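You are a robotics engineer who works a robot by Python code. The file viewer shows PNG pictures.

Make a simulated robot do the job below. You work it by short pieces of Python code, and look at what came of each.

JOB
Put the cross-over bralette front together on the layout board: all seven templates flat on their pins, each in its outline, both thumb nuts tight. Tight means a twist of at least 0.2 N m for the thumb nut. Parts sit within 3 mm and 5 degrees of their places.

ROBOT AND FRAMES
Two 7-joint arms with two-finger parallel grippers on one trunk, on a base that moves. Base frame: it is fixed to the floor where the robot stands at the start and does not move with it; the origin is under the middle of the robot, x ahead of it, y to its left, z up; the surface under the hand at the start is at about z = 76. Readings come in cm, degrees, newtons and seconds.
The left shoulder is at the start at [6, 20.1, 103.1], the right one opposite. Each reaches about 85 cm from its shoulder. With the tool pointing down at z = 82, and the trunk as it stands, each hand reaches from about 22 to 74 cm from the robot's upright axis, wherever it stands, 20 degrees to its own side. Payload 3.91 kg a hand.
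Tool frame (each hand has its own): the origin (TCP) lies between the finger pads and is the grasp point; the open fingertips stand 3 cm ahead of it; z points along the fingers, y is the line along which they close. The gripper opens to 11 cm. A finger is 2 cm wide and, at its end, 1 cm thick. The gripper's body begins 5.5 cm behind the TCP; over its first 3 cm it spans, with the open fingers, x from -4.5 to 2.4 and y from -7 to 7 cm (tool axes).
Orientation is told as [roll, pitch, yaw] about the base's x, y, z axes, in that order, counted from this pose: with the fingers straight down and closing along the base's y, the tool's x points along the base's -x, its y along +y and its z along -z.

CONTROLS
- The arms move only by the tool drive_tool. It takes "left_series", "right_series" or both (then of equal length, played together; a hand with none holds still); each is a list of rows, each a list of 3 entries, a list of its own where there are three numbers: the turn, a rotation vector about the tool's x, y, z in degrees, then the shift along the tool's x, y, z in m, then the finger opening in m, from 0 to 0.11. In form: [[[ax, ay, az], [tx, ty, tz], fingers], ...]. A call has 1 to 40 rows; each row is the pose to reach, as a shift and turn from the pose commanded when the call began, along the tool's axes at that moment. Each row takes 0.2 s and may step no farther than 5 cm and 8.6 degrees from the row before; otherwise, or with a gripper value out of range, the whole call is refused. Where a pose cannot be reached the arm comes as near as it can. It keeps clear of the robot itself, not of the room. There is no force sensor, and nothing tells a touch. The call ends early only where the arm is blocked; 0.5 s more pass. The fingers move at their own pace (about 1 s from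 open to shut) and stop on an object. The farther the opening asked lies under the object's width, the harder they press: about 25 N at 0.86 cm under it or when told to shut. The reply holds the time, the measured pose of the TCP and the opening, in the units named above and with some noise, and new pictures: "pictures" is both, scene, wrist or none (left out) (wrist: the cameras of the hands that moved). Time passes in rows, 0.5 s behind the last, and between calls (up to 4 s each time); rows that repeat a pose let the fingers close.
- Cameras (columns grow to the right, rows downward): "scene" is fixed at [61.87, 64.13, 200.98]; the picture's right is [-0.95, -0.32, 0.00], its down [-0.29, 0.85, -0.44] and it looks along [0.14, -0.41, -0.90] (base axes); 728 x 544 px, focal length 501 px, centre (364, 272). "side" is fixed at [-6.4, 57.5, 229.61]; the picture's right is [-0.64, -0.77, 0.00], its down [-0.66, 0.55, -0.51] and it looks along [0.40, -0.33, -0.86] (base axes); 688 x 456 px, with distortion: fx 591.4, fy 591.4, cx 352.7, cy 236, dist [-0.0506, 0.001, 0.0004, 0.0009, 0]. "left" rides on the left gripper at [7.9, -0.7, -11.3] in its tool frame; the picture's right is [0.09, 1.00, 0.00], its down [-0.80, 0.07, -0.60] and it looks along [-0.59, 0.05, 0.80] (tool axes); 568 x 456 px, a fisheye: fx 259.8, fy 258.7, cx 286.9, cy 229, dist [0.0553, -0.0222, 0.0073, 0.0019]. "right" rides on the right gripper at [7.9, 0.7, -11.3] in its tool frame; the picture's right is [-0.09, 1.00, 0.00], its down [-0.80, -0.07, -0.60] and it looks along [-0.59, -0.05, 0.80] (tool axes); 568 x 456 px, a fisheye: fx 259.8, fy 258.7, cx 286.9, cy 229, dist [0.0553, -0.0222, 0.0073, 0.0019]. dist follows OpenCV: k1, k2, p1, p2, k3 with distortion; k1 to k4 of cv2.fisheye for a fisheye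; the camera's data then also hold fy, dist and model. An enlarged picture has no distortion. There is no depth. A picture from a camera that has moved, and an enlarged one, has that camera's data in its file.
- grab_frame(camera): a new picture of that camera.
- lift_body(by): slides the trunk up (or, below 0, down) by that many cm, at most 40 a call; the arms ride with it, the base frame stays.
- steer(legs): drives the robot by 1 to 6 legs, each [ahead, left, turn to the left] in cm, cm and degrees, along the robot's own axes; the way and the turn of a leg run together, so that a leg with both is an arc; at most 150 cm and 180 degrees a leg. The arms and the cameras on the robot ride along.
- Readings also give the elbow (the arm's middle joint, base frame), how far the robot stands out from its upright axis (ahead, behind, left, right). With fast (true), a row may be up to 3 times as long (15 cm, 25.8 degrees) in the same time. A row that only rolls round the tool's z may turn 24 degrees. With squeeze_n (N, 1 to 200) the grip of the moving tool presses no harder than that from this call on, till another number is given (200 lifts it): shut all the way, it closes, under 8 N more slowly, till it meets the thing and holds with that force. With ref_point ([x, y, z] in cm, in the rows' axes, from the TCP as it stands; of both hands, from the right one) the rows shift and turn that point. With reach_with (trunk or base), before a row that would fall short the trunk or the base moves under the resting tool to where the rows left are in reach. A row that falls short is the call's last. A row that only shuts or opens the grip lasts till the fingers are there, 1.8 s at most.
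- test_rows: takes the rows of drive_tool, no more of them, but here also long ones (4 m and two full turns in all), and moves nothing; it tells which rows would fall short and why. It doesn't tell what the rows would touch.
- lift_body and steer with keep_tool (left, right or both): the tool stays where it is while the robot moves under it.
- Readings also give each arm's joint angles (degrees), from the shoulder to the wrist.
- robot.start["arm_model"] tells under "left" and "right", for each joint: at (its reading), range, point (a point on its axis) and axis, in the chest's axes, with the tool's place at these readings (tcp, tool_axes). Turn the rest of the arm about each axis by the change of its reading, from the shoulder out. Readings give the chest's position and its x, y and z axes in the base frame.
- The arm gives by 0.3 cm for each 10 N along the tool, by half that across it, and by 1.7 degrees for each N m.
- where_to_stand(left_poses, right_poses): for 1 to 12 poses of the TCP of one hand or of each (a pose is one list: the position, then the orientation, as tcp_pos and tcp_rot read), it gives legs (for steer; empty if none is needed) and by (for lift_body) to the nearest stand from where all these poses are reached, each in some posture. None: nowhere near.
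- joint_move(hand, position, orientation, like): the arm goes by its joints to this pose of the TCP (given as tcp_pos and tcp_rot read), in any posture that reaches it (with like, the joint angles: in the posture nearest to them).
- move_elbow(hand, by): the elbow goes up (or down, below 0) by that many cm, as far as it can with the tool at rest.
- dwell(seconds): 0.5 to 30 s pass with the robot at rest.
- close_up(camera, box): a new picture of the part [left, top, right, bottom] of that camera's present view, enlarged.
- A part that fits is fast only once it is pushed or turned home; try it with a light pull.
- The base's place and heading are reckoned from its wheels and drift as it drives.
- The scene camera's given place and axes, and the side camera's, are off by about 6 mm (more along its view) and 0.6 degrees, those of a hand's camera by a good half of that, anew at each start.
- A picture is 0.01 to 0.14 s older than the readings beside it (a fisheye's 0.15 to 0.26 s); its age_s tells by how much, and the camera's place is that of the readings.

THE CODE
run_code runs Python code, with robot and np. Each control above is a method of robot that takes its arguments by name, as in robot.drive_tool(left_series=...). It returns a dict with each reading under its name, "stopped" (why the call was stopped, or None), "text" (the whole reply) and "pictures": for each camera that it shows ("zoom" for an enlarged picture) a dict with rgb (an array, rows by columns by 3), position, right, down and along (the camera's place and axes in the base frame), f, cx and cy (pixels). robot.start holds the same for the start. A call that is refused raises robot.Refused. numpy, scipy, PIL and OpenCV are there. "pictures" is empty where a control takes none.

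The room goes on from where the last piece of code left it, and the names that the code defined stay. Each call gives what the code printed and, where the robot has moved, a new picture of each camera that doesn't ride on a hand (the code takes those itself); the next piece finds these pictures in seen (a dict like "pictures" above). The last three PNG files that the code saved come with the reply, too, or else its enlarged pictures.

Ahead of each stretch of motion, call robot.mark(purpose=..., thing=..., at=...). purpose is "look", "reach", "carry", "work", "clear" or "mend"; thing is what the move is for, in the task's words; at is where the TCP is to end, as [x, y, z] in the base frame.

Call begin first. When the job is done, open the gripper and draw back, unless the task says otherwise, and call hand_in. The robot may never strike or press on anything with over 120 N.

Request:
begin()

```text
The code runs in /workdir/runs/start0.
time: 0.0
left_tcp_pos: [38.77, 40.47, 105.25]
left_tcp_rot: [0.0, 0.1, 0.0]
left_opening: 11.02
left_joint angles: [17.8, 6.3, -1.4, 93.1, -19.5, 74.6, -15.0]
left_elbow: [9.47, 32.5, 134.31]
right_tcp_pos: [38.75, -31.31, 103.31]
right_tcp_rot: [0.0, 0.2, 0.0]
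right_opening: 11.0
right_joint angles: [-3.3, 5.8, -10.0, 103.5, -20.2, 69.7, 0.3]
right_elbow: [9.3, -31.81, 134.87]
trunk travel left (down, up): [-47.5, 11.5]
robot x, y, heading: [-0.23, -0.19, -0.0]
stands out: [43.3, 28.7, 47.5, 38.3]
chest position: [0.21, 0.02, 103.09]
chest axes: [[1.0, 0.0, -0.0013], [0.0, 1.0, -0.0002], [0.0013, 0.0002, 1.0]]
at 0 s; pictures: scene, side
```

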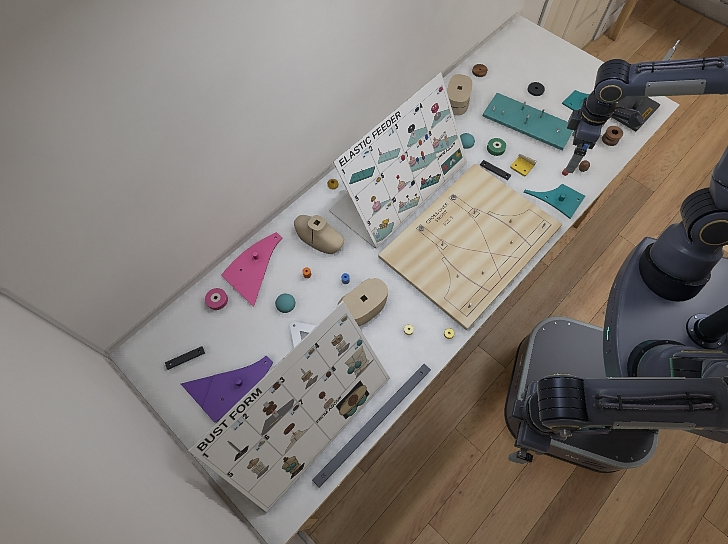

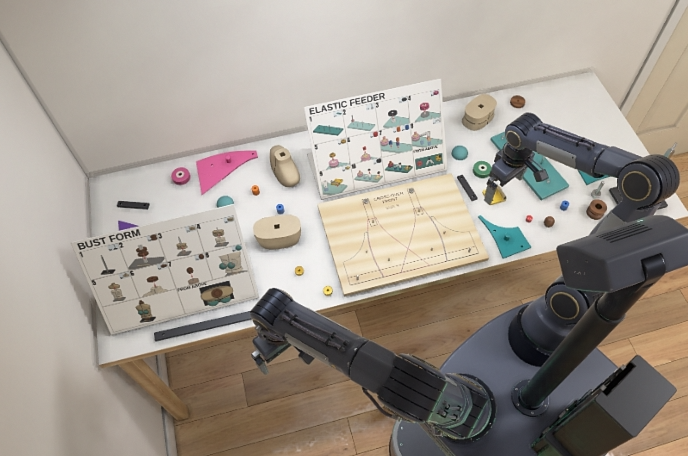

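```python
import numpy as np, json
from PIL import Image
print(robot.start.keys())
print(robot.start['arm_model'])
def save(p,name):
    Image.fromarray(np.asarray(p['rgb']).astype('uint8')).save(name)
r=robot.close_up(camera='scene',box=[370,150,590,335])
print(r['text'])
z=r['pictures']['zoom']; print({k:v for k,v in z.items() if k!='rgb'}, z['rgb'].shape)
save(z,'a.png')
r=robot.close_up(camera='side',box=[305,165,505,305]);save(r['pictures']['zoom'],'b.png')
r=robot.close_up(camera='scene',box=[440,40,690,230]);save(r['pictures']['zoom'],'c.png')
```

```text
dict_keys(['stopped', 'text', 'time', 'left_tcp_pos', 'left_tcp_rot', 'left_opening', 'left_joint angles', 'left_elbow', 'right_tcp_pos', 'right_tcp_rot', 'right_opening', 'right_joint angles', 'right_elbow', 'trunk travel left (down, up)', 'robot x, y, heading', 'stands out', 'chest position', 'chest axes', 'pictures', 'arm_model'])
{'left': {'at': [17.8, 6.32, -1.44, 93.08, -19.45, 74.62, -15.01], 'range': [[-129.0, 129.0], [-84.0, 118.0], [-147.0, 147.0], [2.0, 152.0], [-164.0, 164.0], [-115.0, 115.0], [-172.0, 172.0]], 'point': [[5.89, 14.61, -15.09], [5.87, 20.12, 0.03], [6.92, 23.9, 9.39], [9.37, 32.71, 31.21], [18.68, 35.2, 28.57], [38.44, 40.5, 22.98], [38.45, 40.5, 15.98]], 'axis': [[-0.0012, 0.3428, 0.9394], [-0.3053, 0.8944, -0.3267], [-0.1037, -0.3723, -0.9223], [-0.329, 0.888, -0.3215], [-0.9317, -0.2496, 0.2638], [-0.2589, 0.9659, -0.0002], [-0.0015, -0.0002, 1.0]], 'slides': [False, False, False, False, False, False, False], 'tcp': [38.47, 40.5, 2.48], 'tool_axes': [[-1.0, 0.0001, -0.0015], [0.0001, 1.0, 0.0002], [0.0015, 0.0002, -1.0]]}, 'right': {'at': [-3.29, 5.76, -9.97, 103.46, -20.21, 69.67, 0.28], 'range': [[-129.0, 129.0], [-84.0, 118.0], [-147.0, 147.0], [2.0, 152.0], [-164.0, 164.0], [-115.0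, 115.0], [-172.0, 172.0]], 'point': [[5.89, -14.64, -15.09], [5.87, -20.16, 0.03], [6.87, -23.56, 9.52], [9.22, -31.51, 31.69], [18.58, -31.46, 28.23], [38.49, -31.36, 20.89], [38.5, -31.36, 13.89]], 'axis': [[0.0012, 0.3431, -0.9393], [-0.0579, 0.9378, 0.3424], [0.099, -0.3359, 0.9367], [0.115, 0.9389, 0.3245], [0.9383, 0.0047, -0.3459], [-0.0048, 1.0, 0.0004], [0.0016, 0.0004, -1.0]], 'slides': [False, False, False, False, False, False, False], 'tcp': [38.52, -31.36, 0.39], 'tool_axes': [[-1.0, 0.0001, -0.0016], [0.0001, 1.0, 0.0004], [0.0016, 0.0004, -1.0]]}}
2.94 times; it has an f, cx and cy of its own
{'position': array([ 61.87,  64.13, 200.98]), 'right': array([-0.947 , -0.3212,  0.    ]), 'down': array([-0.2891,  0.8525, -0.4354]), 'along': array([ 0.1399, -0.4124, -0.9002]), 'f': 1472.2, 'cx': 22.9, 'cy': 358.7, 'age_s': 0.063} (544, 728, 3)
at 0 s; pictures: a.png, b.png, c.png
```

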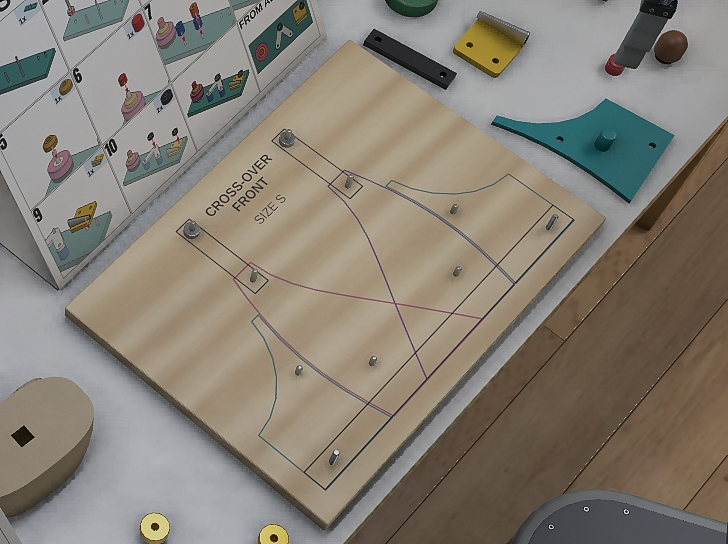

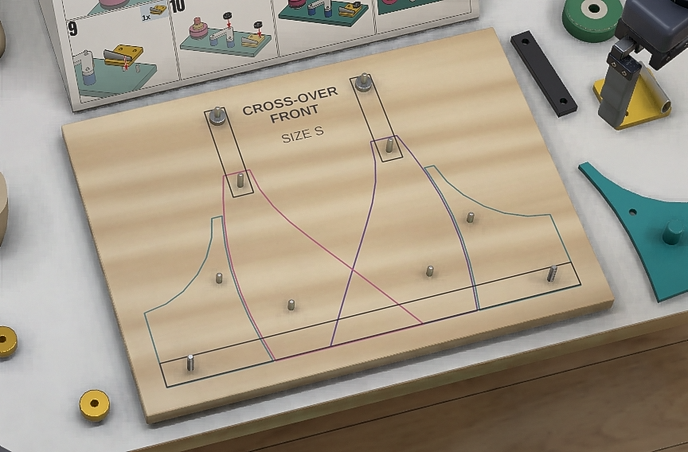

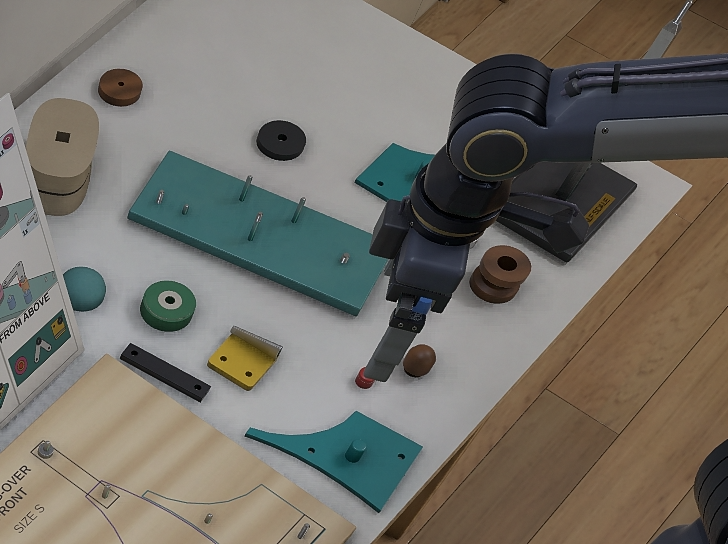

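```python
r=robot.close_up(camera='scene',box=[150,215,370,380]);save(r['pictures']['zoom'],'a.png')
r=robot.close_up(camera='scene',box=[150,300,470,540]);save(r['pictures']['zoom'],'b.png')
r=robot.close_up(camera='side',box=[440,90,688,270]);save(r['pictures']['zoom'],'c.png')
```

```text
at 0 s; pictures: a.png, b.png, c.png
```

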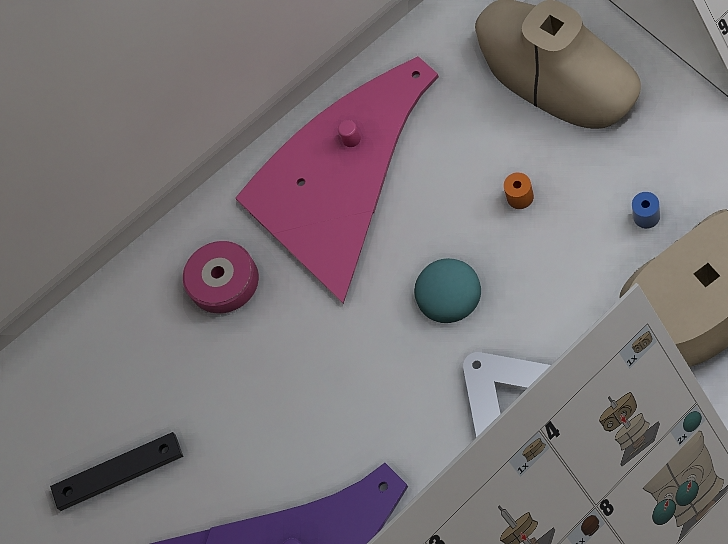

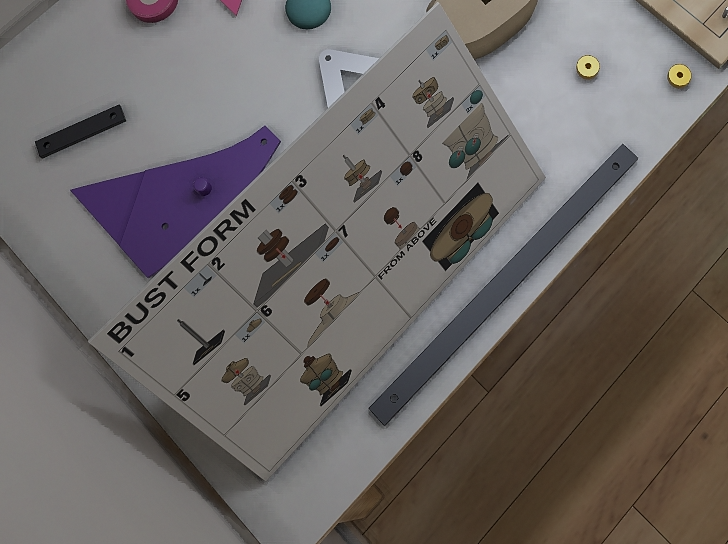

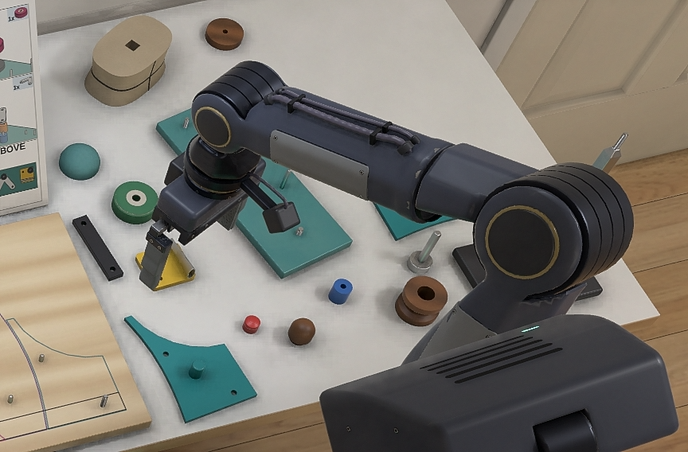

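```python
r=robot.close_up(camera='side',box=[60,130,360,345]);save(r['pictures']['zoom'],'a.png')
r=robot.grab_frame(camera='left');save(r['pictures']['left'],'b.png');print({k:v for k,v in r['pictures']['left'].items() if k!='rgb'})
r=robot.grab_frame(camera='right');save(r['pictures']['right'],'c.png');print({k:v for k,v in r['pictures']['right'].items() if k!='rgb'})
print(r['text'])
```

```text
{'position': array([ 31.03,  39.71, 116.81]), 'right': array([-8.750e-02,  9.961e-01, -2.000e-04]), 'down': array([0.8015, 0.0706, 0.5938]), 'along': array([ 0.5915,  0.0517, -0.8046]), 'f': 259.8, 'cx': 286.9, 'cy': 229.0, 'fy': 258.7, 'dist': array([ 0.0553, -0.0222,  0.0073,  0.0019]), 'model': 'fisheye', 'age_s': 0.185}
{'position': array([ 31.11, -30.72, 114.68]), 'right': array([ 0.0884,  0.9961, -0.0026]), 'down': array([ 0.8013, -0.0696,  0.5943]), 'along': array([ 0.5918, -0.0546, -0.8043]), 'f': 259.8, 'cx': 286.9, 'cy': 229.0, 'fy': 258.7, 'dist': array([ 0.0553, -0.0222,  0.0073,  0.0019]), 'model': 'fisheye', 'age_s': 0.246}
taken
at 0 s; pictures: a.png, b.png, c.png
```

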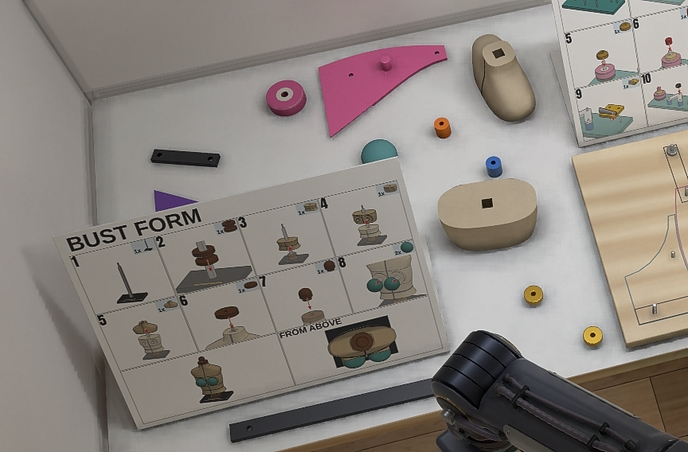

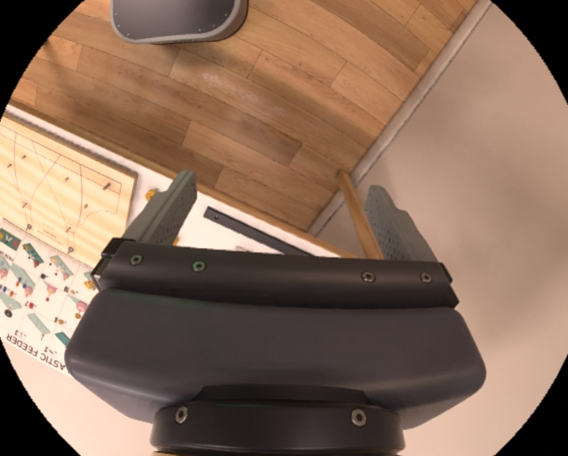

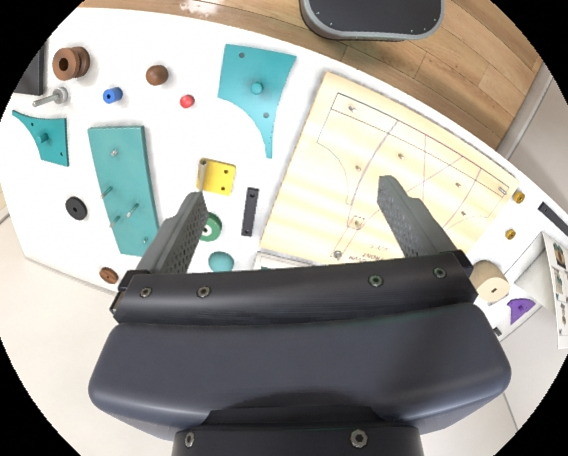

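```python
import cv2
from scipy.spatial.transform import Rotation as Rot
from PIL import ImageDraw
def camR(p): 
    R=np.array([p['right'],p['down'],p['along']],float)
    u,s,vt=np.linalg.svd(R); return u@vt
def proj(p,X):
    X=np.atleast_2d(np.asarray(X,float)); c=(X-np.asarray(p['position']))@camR(p).T
    fx=p['f']; fy=p.get('fy',fx); d=p.get('dist',None)
    if d is None or np.allclose(d,0):
        x=c[:,0]/c[:,2]; y=c[:,1]/c[:,2]
    elif p.get('model')=='fisheye':
        r=np.hypot(c[:,0],c[:,1])+1e-12; th=np.arctan2(r,c[:,2])
        thd=th*(1+d[0]*th**2+d[1]*th**4+d[2]*th**6+d[3]*th**8)
        x=c[:,0]/r*thd; y=c[:,1]/r*thd
    else:
        a=c[:,0]/c[:,2]; b=c[:,1]/c[:,2]; r2=a*a+b*b
        k=1+d[0]*r2+d[1]*r2**2+d[4]*r2**3
        x=a*k+2*d[2]*a*b+d[3]*(r2+2*a*a); y=b*k+d[2]*(r2+2*b*b)+2*d[3]*a*b
    return np.stack([fx*x+p['cx'],fy*y+p['cy']],1)
def ray(p,uv):
    uv=np.atleast_2d(np.asarray(uv,float)); fx=p['f']; fy=p.get('fy',fx); d=p.get('dist',None)
    x=(uv[:,0]-p['cx'])/fx; y=(uv[:,1]-p['cy'])/fy
    if d is None or np.allclose(d,0):
        v=np.stack([x,y,np.ones_like(x)],1)
    elif p.get('model')=='fisheye':
        thd=np.hypot(x,y)+1e-12; th=thd.copy()
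        for i in range(20): th=thd/(1+d[0]*th**2+d[1]*th**4+d[2]*th**6+d[3]*th**8)
        v=np.stack([x/thd*np.sin(th),y/thd*np.sin(th),np.cos(th)],1)
    else:
        q=cv2.undistortPoints(np.stack([x,y],1).reshape(-1,1,2),np.eye(3),np.array(d,float)).reshape(-1,2)
        v=np.c_[q,np.ones(len(q))]
    v=v@camR(p); return v/np.linalg.norm(v,axis=1,keepdims=True)
def back(p,uv,z):
    v=ray(p,uv); o=np.asarray(p['position'],float); t=(z-o[2])/v[:,2]; return o+v*t[:,None]
def tri(obs):
    A=np.zeros((3,3)); b=np.zeros(3)
    for p,uv in obs:
        v=ray(p,uv)[0]; M=np.eye(3)-np.outer(v,v); A+=M; b+=M@np.asarray(p['position'])
    X=np.linalg.solve(A,b)
    return X,[float(np.linalg.norm(np.cross(X-p['position'],ray(p,uv)[0]))) for p,uv in obs]
def ortho(p,x0,x1,y0,y1,z,s,grid=10):
    # picture: up=+x, left=+y
    H=int((x1-x0)*s); W=int((y1-y0)*s)
    yy,xx=np.meshgrid(y1-(np.arange(W))/s, x1-(np.arange(H))/s)
    uv=proj(p,np.stack([xx.ravel(),yy.ravel(),np.full(xx.size,z)],1)).astype(np.float32)
    im=cv2.remap(np.asarray(p['rgb']).astype('uint8'),uv[:,0].reshape(H,W),uv[:,1].reshape(H,W),cv2.INTER_CUBIC)
    if grid:
        for x in np.arange(np.ceil(x0/grid)*grid,x1,grid):
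            r=int(round((x1-x)*s)); cv2.line(im,(0,r),(12,r),(255,0,0),1); cv2.putText(im,'%g'%x,(14,r+4),0,0.4,(255,0,0),1)
            for y in np.arange(np.ceil(y0/grid)*grid,y1,grid):
                c=int(round((y1-y)*s)); cv2.drawMarker(im,(c,r),(255,0,0),0,5,1)
        for y in np.arange(np.ceil(y0/grid)*grid,y1,grid):
            c=int(round((y1-y)*s)); cv2.putText(im,'%g'%y,(c-8,12),0,0.4,(255,0,0),1)
    return im
def sv(im,n): Image.fromarray(im).save(n)
S0=robot.grab_frame(camera='scene')['pictures']['scene']; D0=robot.grab_frame(camera='side')['pictures']['side']
R0=robot.grab_frame(camera='right')['pictures']['right']; L0=robot.grab_frame(camera='left')['pictures']['left']
sv(ortho(S0,0,150,-110,90,76,6),'a.png'); sv(ortho(D0,0,150,-110,90,76,6),'b.png')
```

```text
at 0 s; pictures: a.png, b.png
```

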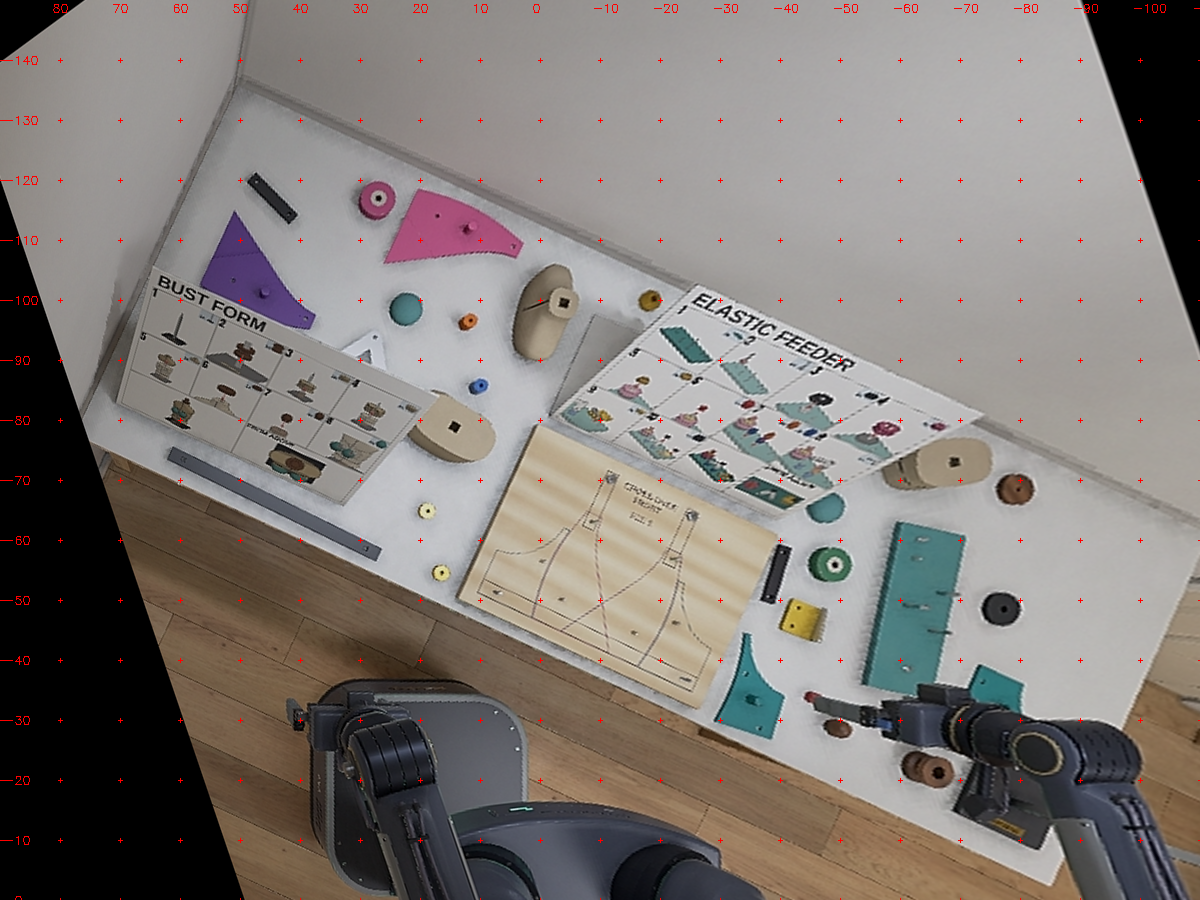

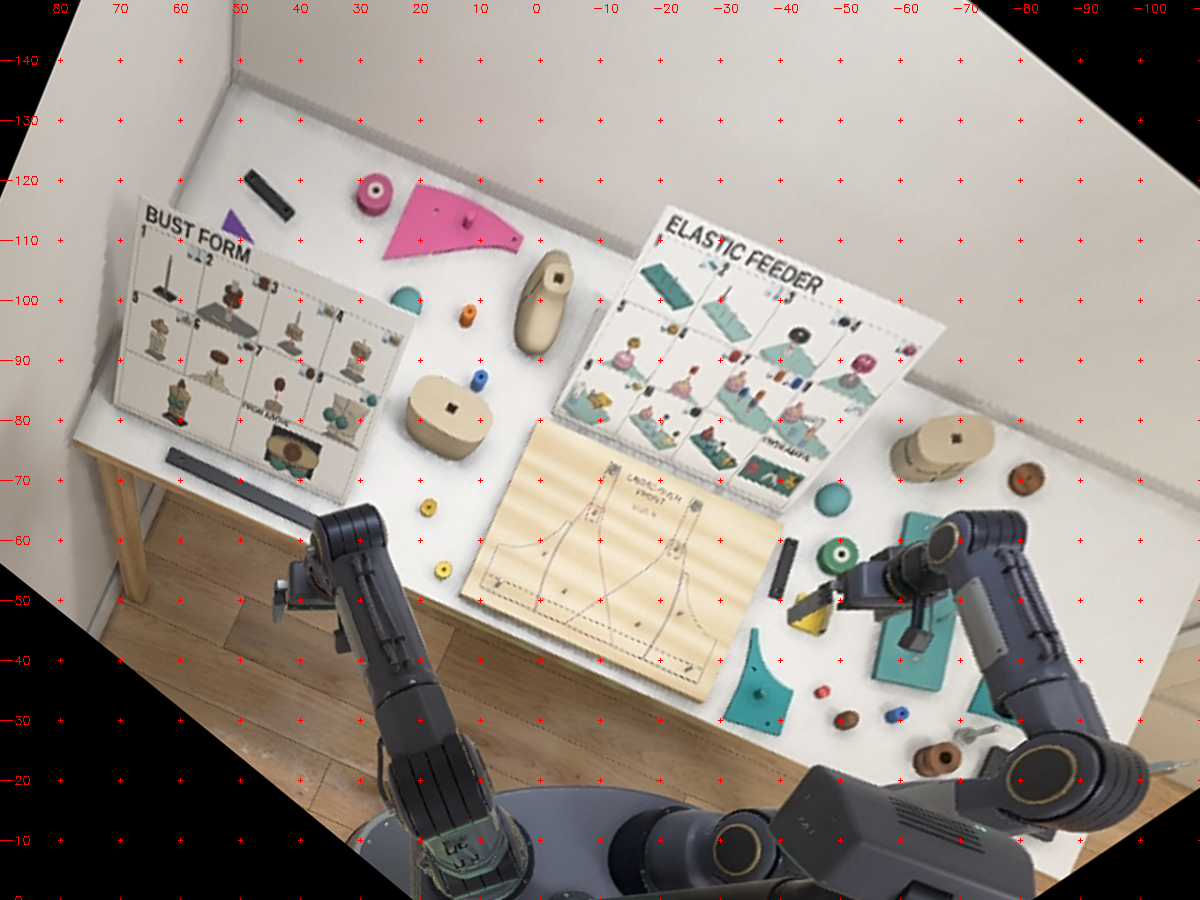

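```python
def zoom(cam,X,half,base=None):
    p={'scene':S0,'side':D0}[cam] if base is None else base
    u,v=proj(p,X)[0]; H,W=p['rgb'].shape[:2]
    hw=half; hh=half*H/W
    u=np.clip(u,hw,W-hw); v=np.clip(v,hh,H-hh)
    return robot.close_up(camera=cam,box=[float(u-hw),float(v-hh),float(u+hw),float(v+hh)])['pictures']['zoom']
def up(p,k=1.5):
    return cv2.resize(np.asarray(p['rgb']).astype('uint8'),None,fx=k,fy=k,interpolation=cv2.INTER_CUBIC)
Z={}
Z['pink_s']=zoom('scene',[112,14,76],61); Z['pink_d']=zoom('side',[112,14,76],57); Z['purp_s']=zoom('scene',[104,47,76],61)
save(Z['pink_s'],'a.png');save(Z['pink_d'],'b.png');save(Z['purp_s'],'c.png')
for k in Z: print(k,Z[k]['f'],Z[k]['cx'],Z[k]['cy'])
```

```text
pink_s 2986.3 1032.1 331.6
pink_d 3503.6 1105.2 650.7
purp_s 2986.3 1182.4 -385.9
at 0 s; pictures: a.png, b.png, c.png
```

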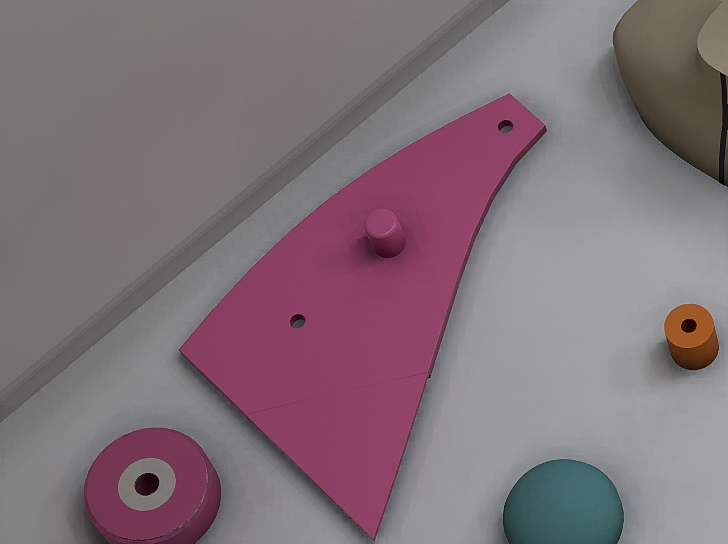

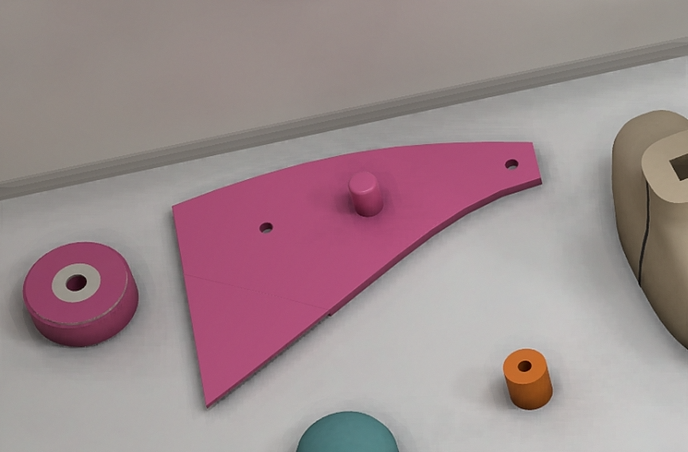

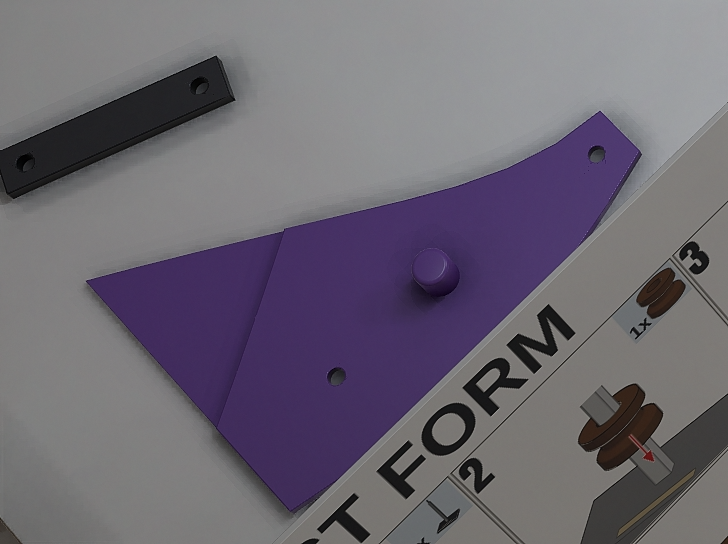

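```python
Z['b1_d']=zoom('side',[55,0,78],57); Z['b2_d']=zoom('side',[46,-20,78],57); Z['b3_d']=zoom('side',[64,-17,78],57)
save(Z['b1_d'],'a.png');save(Z['b2_d'],'b.png');save(Z['b3_d'],'c.png')
```

```text
at 0 s; pictures: a.png, b.png, c.png
```

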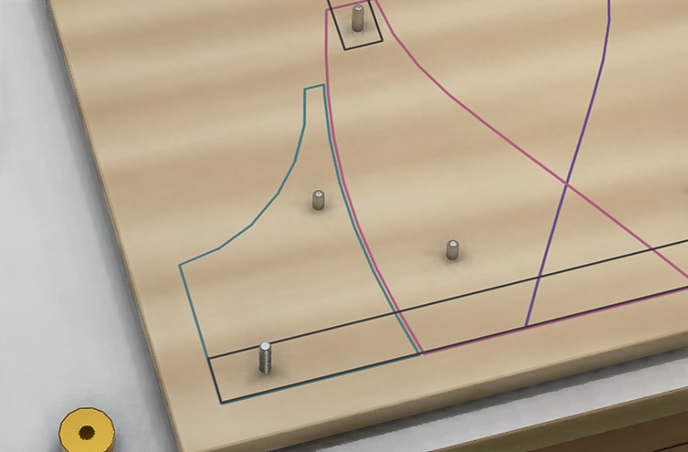

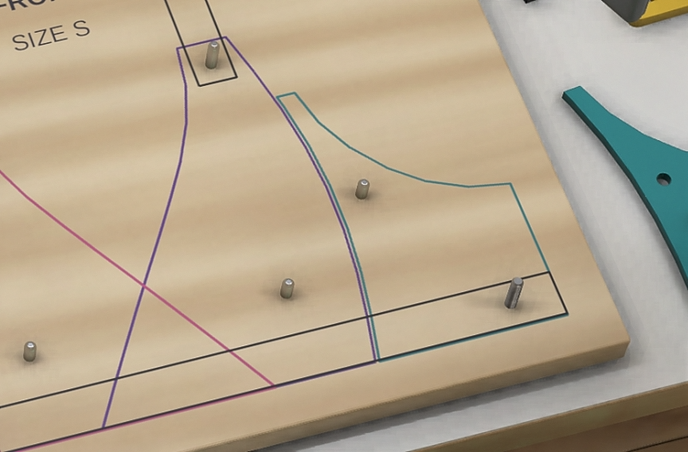

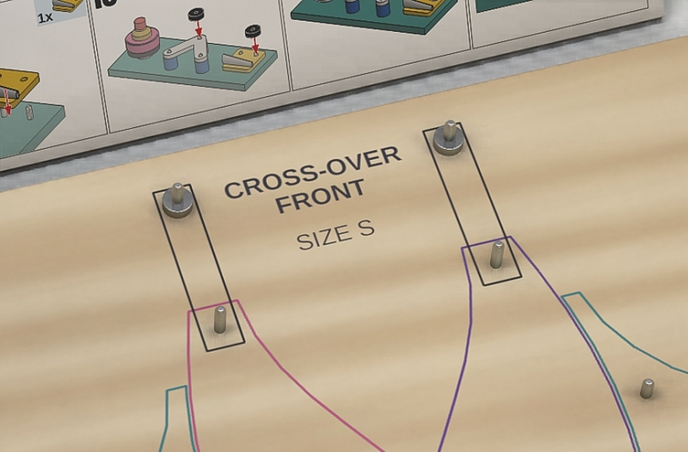

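```python
Z['b1_s']=zoom('scene',[56,8,78],61); Z['b2_s']=zoom('scene',[42,-25,78],61); Z['b3_s']=zoom('scene',[64,-17,78],61)
save(Z['b1_s'],'a.png');save(Z['b2_s'],'b.png');save(Z['b3_s'],'c.png')
```

```text
at 0 s; pictures: a.png, b.png, c.png
```

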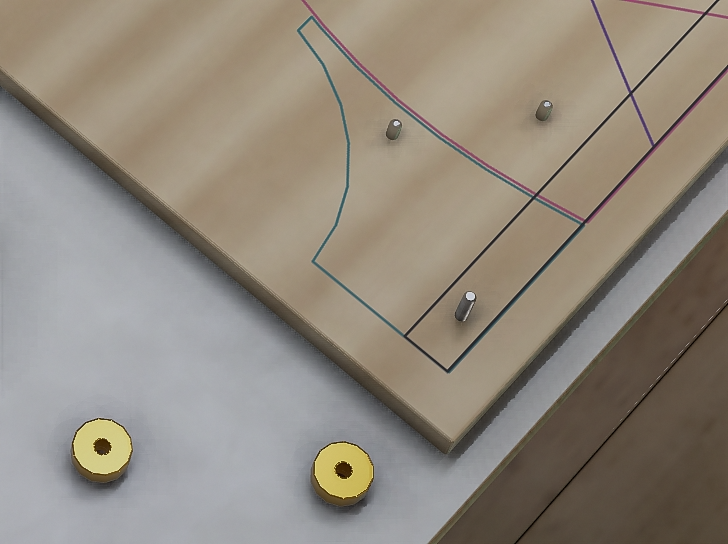

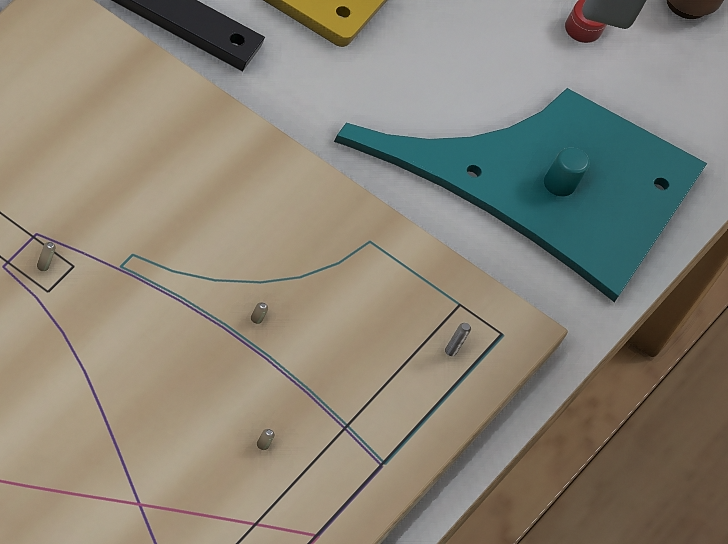

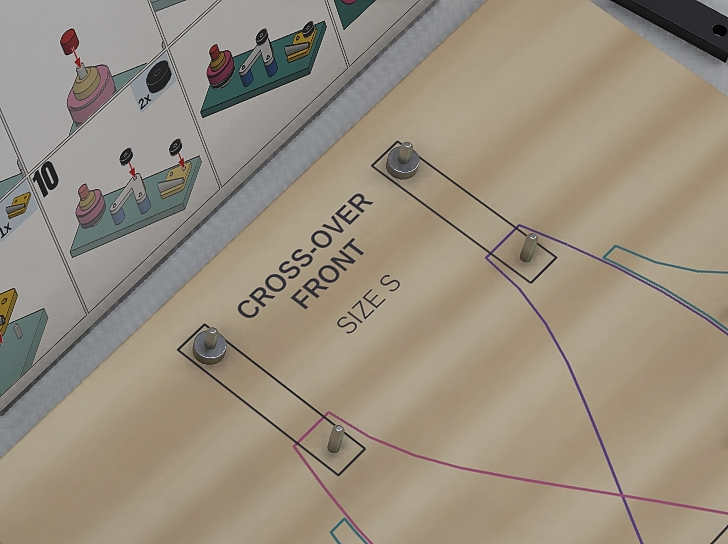

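```python
r=robot.close_up(camera='right',box=[290,60,530,253]);Z['r_board']=r['pictures']['zoom'];print(r['text']);print({k:v for k,v in Z['r_board'].items() if k!='rgb'})
r=robot.close_up(camera='right',box=[195,35,355,163]);Z['r_wing']=r['pictures']['zoom']
r=robot.close_up(camera='right',box=[0,70,130,175]);Z['r_wing2']=r['pictures']['zoom']
sv(up(Z['r_board']),'a.png');sv(up(Z['r_wing']),'b.png');sv(up(Z['r_wing2']),'c.png')
```

```text
1.41 times; it has an f, cx and cy of its own
{'position': array([ 31.11, -30.72, 114.68]), 'right': array([ 0.0884,  0.9961, -0.0026]), 'down': array([ 0.8013, -0.0696,  0.5943]), 'along': array([ 0.5918, -0.0546, -0.8043]), 'f': 367.0, 'cx': -4.6, 'cy': 460.5, 'age_s': 0.246}
at 0 s; pictures: a.png, b.png, c.png
```

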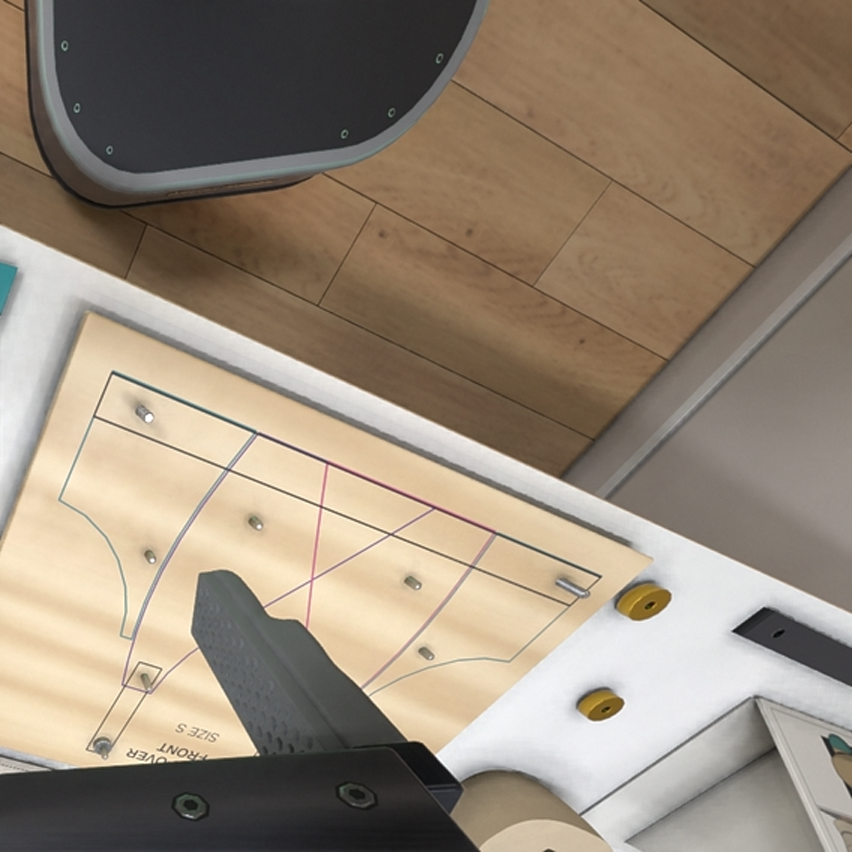

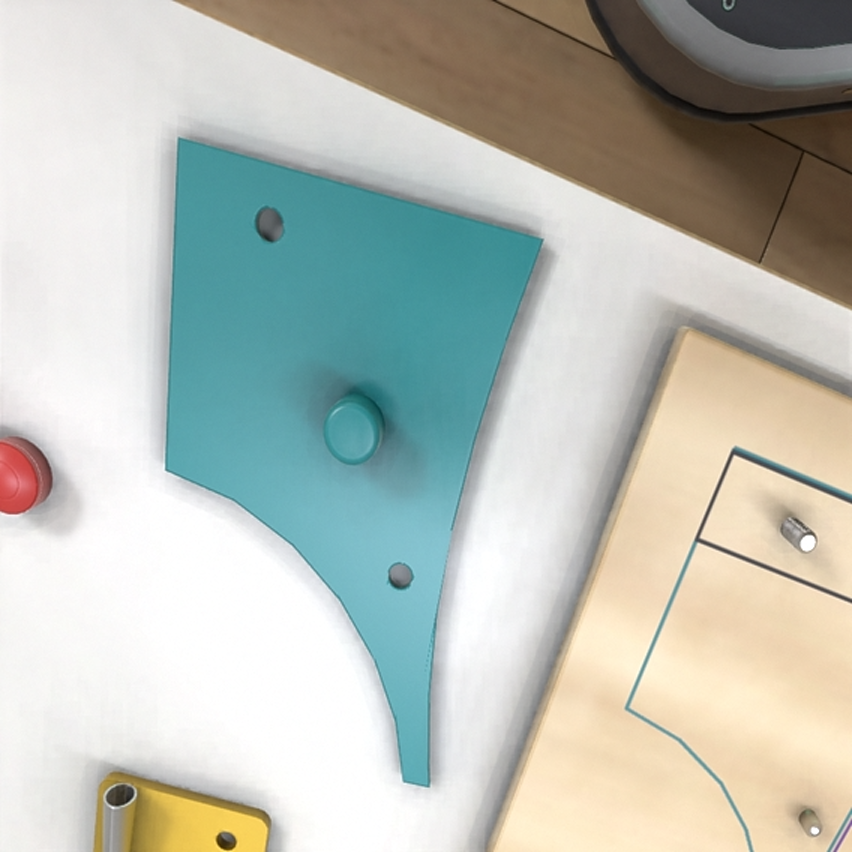

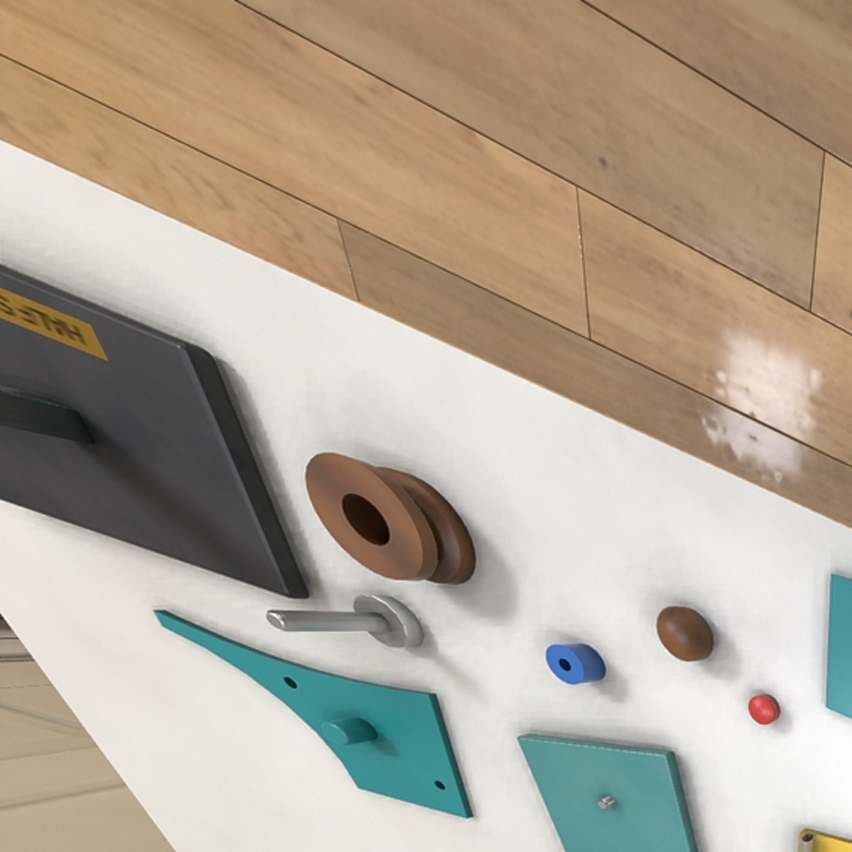

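```python
r=robot.close_up(camera='scene',box=[440,200,728,500]);save(r['pictures']['zoom'],'a.png')
r=robot.close_up(camera='side',box=[340,200,688,456]);save(r['pictures']['zoom'],'b.png')
r=robot.close_up(camera='scene',box=[540,30,700,150]);save(r['pictures']['zoom'],'c.png')
```

```text
at 0 s; pictures: a.png, b.png, c.png
```

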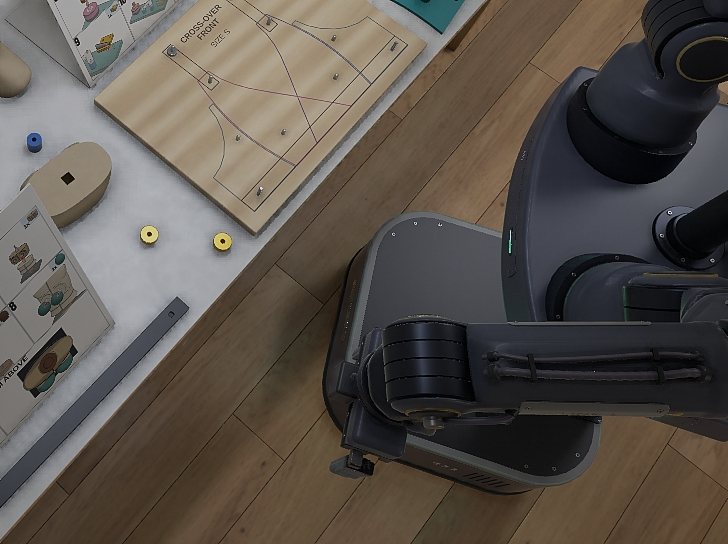

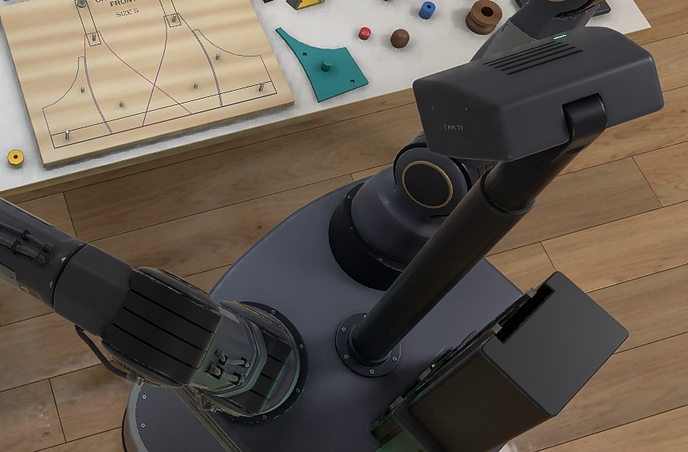

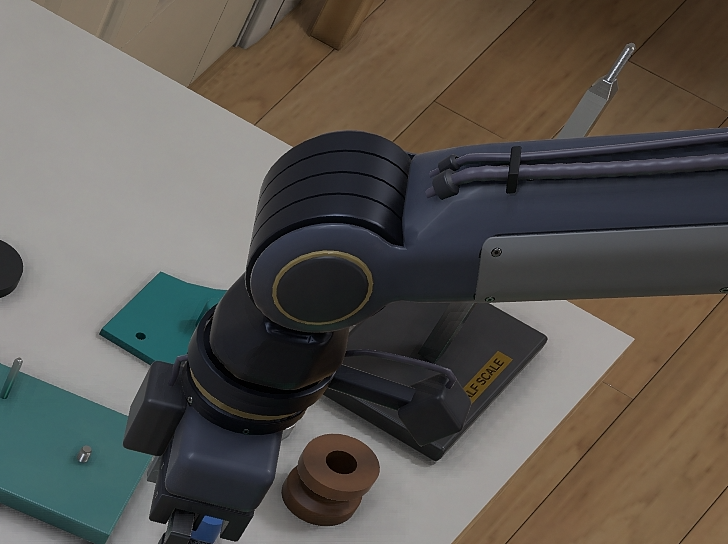

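```python
def hzoom(cam,base,X,half):
    u,v=proj(base,X)[0]; H,W=base['rgb'].shape[:2]
    u=np.clip(u,half,W-half); v=np.clip(v,half,H-half)
    r=robot.close_up(camera=cam,box=[float(u-half),float(v-half),float(u+half),float(v+half)])
    return r['pictures']['zoom']
Z['r1']=hzoom('right',R0,[42,-22,77.5],42);Z['r2']=hzoom('right',R0,[52,1,77.5],42);Z['r3']=hzoom('right',R0,[58,-23,77.5],40)
for k in ['r1','r2','r3']: print(k,Z[k]['f'],Z[k]['cx'],Z[k]['cy'],Z[k]['rgb'].shape,Z[k]['position'],Z[k]['along'])
save(Z['r1'],'a.png');save(Z['r2'],'b.png');save(Z['r3'],'c.png')
```

```text
r1 1410.9 -124.1 860.9 (568, 568, 3) [ 31.11 -30.72 114.68] [ 0.5918 -0.0546 -0.8043]
r2 997.1 -588.2 496.2 (568, 568, 3) [ 31.11 -30.72 114.68] [ 0.5918 -0.0546 -0.8043]
r3 1737.3 -116.6 327.1 (568, 568, 3) [ 31.11 -30.72 114.68] [ 0.5918 -0.0546 -0.8043]
at 0 s; pictures: a.png, b.png, c.png
```

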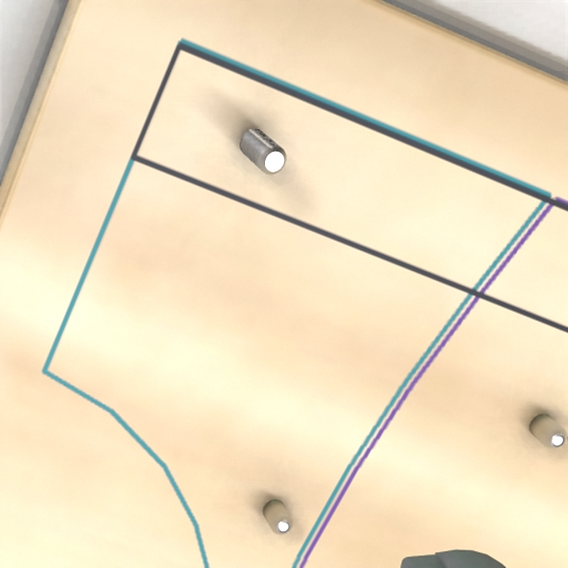

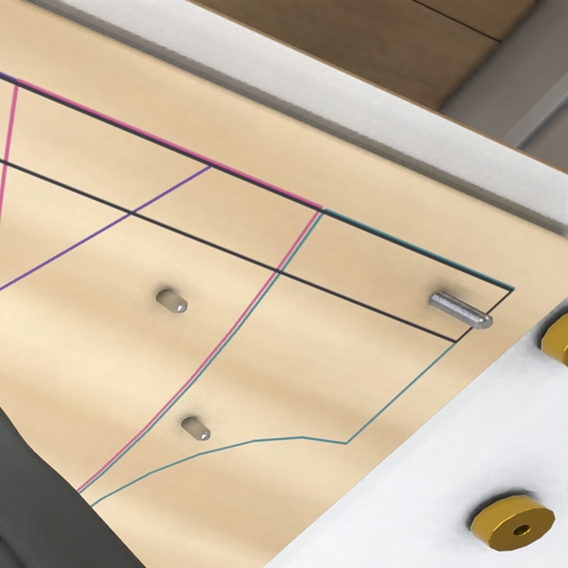

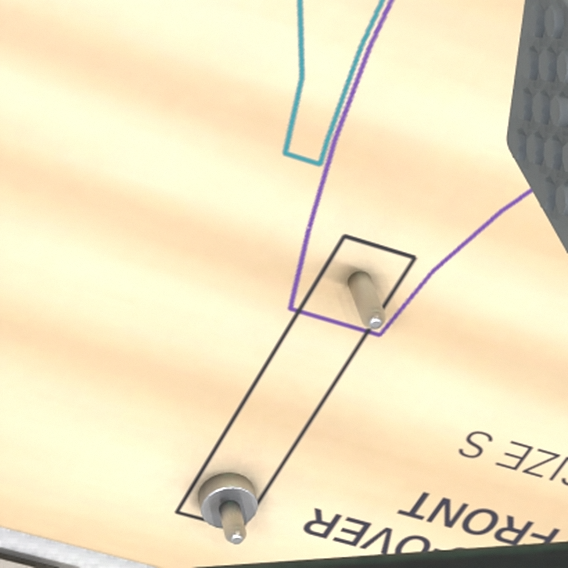

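```python
from scipy.optimize import least_squares
obs0={
'b1_d':dict(LBL=(221.5,403),LBT=(208.5,358),LW=(180,265),LT1=(305,89),LT2=(324,85),X=(567,184),LS3=(345,50),LS4=(383,41),tSL=(265,346),tWL=(319,193.5),tPK=(453,243.5),tCL=(358,8)),
'b2_d':dict(RBR=(567,315),RBT=(549,272),RW=(511,184),X=(144,286),RS3=(200,86),RS4=(237,77),tSR=(517,281.5),tWR=(364,183),tPU=(288.5,282),tCR=(214,45),tPK=(30,345),RT1=(296,93)),
'b3_d':dict(LS1=(153,193),LS2=(191,184.5),RS1=(423,131),RS2=(460,123),tTL=(178,187),tTR=(450,124),tCL=(220,310),tCR=(498,245)),
'b1_s':dict(LBL=(448,372),LBT=(405,335),LW=(313,262),LT1=(298,31),LT2=(312,17),tSL=(471,296),tWL=(396.5,123),tPK=(547,104)),
'b2_s':dict(RBR=(502,335),RBT=(460,305),RW=(370,242),X=(140,504),RS3=(49,291),RS4=(73,267),tSR=(466,327),tWR=(262.5,306.5),tPU=(269,433),tCR=(50,246),RT1=(133,255)),
'b3_s':dict(LS1=(178,349),LS2=(205,324),RS1=(372,165),RS2=(398,141),LS3=(339,474),LS4=(365,449),RS3=(531,282),RS4=(556,257),X=(622,496),tTL=(213,331),tTR=(408,145),tCL=(339,428),tCR=(533,237)),
'r1':dict(RBR=(181,45),RBT=(134,157),RW=(45,371),tSR=(274.5,160.5),tWR=(283,526),tPU=(557,440)),
'r2':dict(LBL=(513,290),LBT=(455,341.5),LW=(347,442.5),tSL=(487,322),tPK=(182,308),tWL=(205,436)),
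'r3':dict(RT1=(285,153),RS4=(344,236),RS3=(415,258),RS2=(177,512),tCR=(376,322),tTR=(236,537)),
}
camof=lambda k:'scene' if k.endswith('_s') else 'side' if k.endswith('_d') else 'right'
def corr(p,d):
    # d: shift (cm) and turn (deg) in the camera's own axes
    q=dict(p); R=camR(p); q['position']=np.asarray(p['position'])+np.asarray(d[:3])@R
    R2=Rot.from_rotvec(np.radians(d[3:6])).as_matrix().T@R
    q['right'],q['down'],q['along']=R2; return q
names=sorted({n for o in obs0.values() for n in o})
flat=[n for n in names if n[0]!='t']; tops=[n for n in names if n[0]=='t']
X0={n:tri([(Z[k],o[n]) for k,o in obs0.items() if n in o])[0] for n in names}
def unpack(v):
    C={'scene':v[0:6],'side':v[6:12],'right':v[12:18]}; zb=v[18]; i=19; P={}
    for n in flat: P[n]=np.r_[v[i:i+2],zb]; i+=2
    for n in tops: P[n]=v[i:i+3]; i+=3
    return C,P,zb
def res(v):
    C,P,zb=unpack(v); r=[]
    for k,o in obs0.items():
        q=corr(Z[k],C[camof(k)])
        r+=list((proj(q,[P[n] for n in o])-np.array(list(o.values()))).ravel()/0.6)
    for c,s in [('scene',1),('side',1),('right',.55)]:
        r+=list(C[c][:3]/(s*np.array([.4,.4,.7])))+list(C[c][3:]/(s*.4))
    return np.array(r)
v0=np.r_[np.zeros(18),77.5,np.concatenate([X0[n][:2] for n in flat]),np.concatenate([X0[n] for n in tops])]
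s=least_squares(res,v0); C,P,zb=unpack(s.x)
np.set_printoptions(precision=3,suppress=True,linewidth=160)
print(C,zb,np.sqrt(np.mean(s.fun[:-18]**2))*.6)
for n in names: print(n,P[n],round(P[n][2]-zb,2))
print(np.linalg.norm(P['tSL']-P['tSR']))
t=robot.test_rows(right_series=[[[0,0,0],[0,0,0.05],0.11]]);print(t['text'],t.keys())
```

```text
{'scene': array([ 0.154,  0.095, -1.063,  0.248, -0.441, -0.294]), 'side': array([-0.053,  0.186,  0.835,  0.145, -0.208,  0.31 ]), 'right': array([-0.063,  0.065,  0.08 , -0.092,  0.05 ,  0.299])} 78.11552192211425 0.3353567722683651
LBL [52.088 11.108 78.116] 0.0
LBT [54.306 10.044 78.116] 0.0
LS1 [ 72.407 -10.36   78.116] 0.0
LS2 [ 71.564 -12.172  78.116] 0.0
LS3 [63.28  -6.235 78.116] 0.0
LS4 [62.464 -7.993 78.116] 0.0
LT1 [62.815 -3.151 78.116] 0.0
LT2 [62.391 -4.053 78.116] 0.0
LW [59.084  7.936 78.116] 0.0
RBR [ 35.99  -24.274  78.116] 0.0
RBT [ 38.208 -25.3    78.116] 0.0
RS1 [ 66.347 -23.691  78.116] 0.0
RS2 [ 65.484 -25.526  78.116] 0.0
RS3 [ 57.244 -19.586  78.116] 0.0
RS4 [ 56.425 -21.404  78.116] 0.0
RT1 [ 53.822 -23.009  78.116] 0.0
RW [ 43.009 -27.492  78.116] 0.0
X [50.413 -9.5   78.116] 0.0
tCL [63.887 -7.534 79.983] 1.87
tCR [ 57.845 -20.909  79.896] 1.78
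tPK [51.072 -2.564 79.254] 1.14
tPU [ 45.624 -14.56   79.222] 1.11
tSL [52.154  8.314 80.366] 2.25
tSR [ 38.14  -22.534  80.369] 2.25
tTL [ 70.953 -10.778  79.9  ] 1.78
tTR [ 64.927 -24.159  79.856] 1.74
tWL [57.323  0.593 79.236] 1.12
tWR [ 47.346 -21.361  79.194] 1.08
33.88226209712849
every row is in reach dict_keys(['stopped', 'text', 'every row is in reach', 'pictures'])
at 0 s; pictures: scene, side
```

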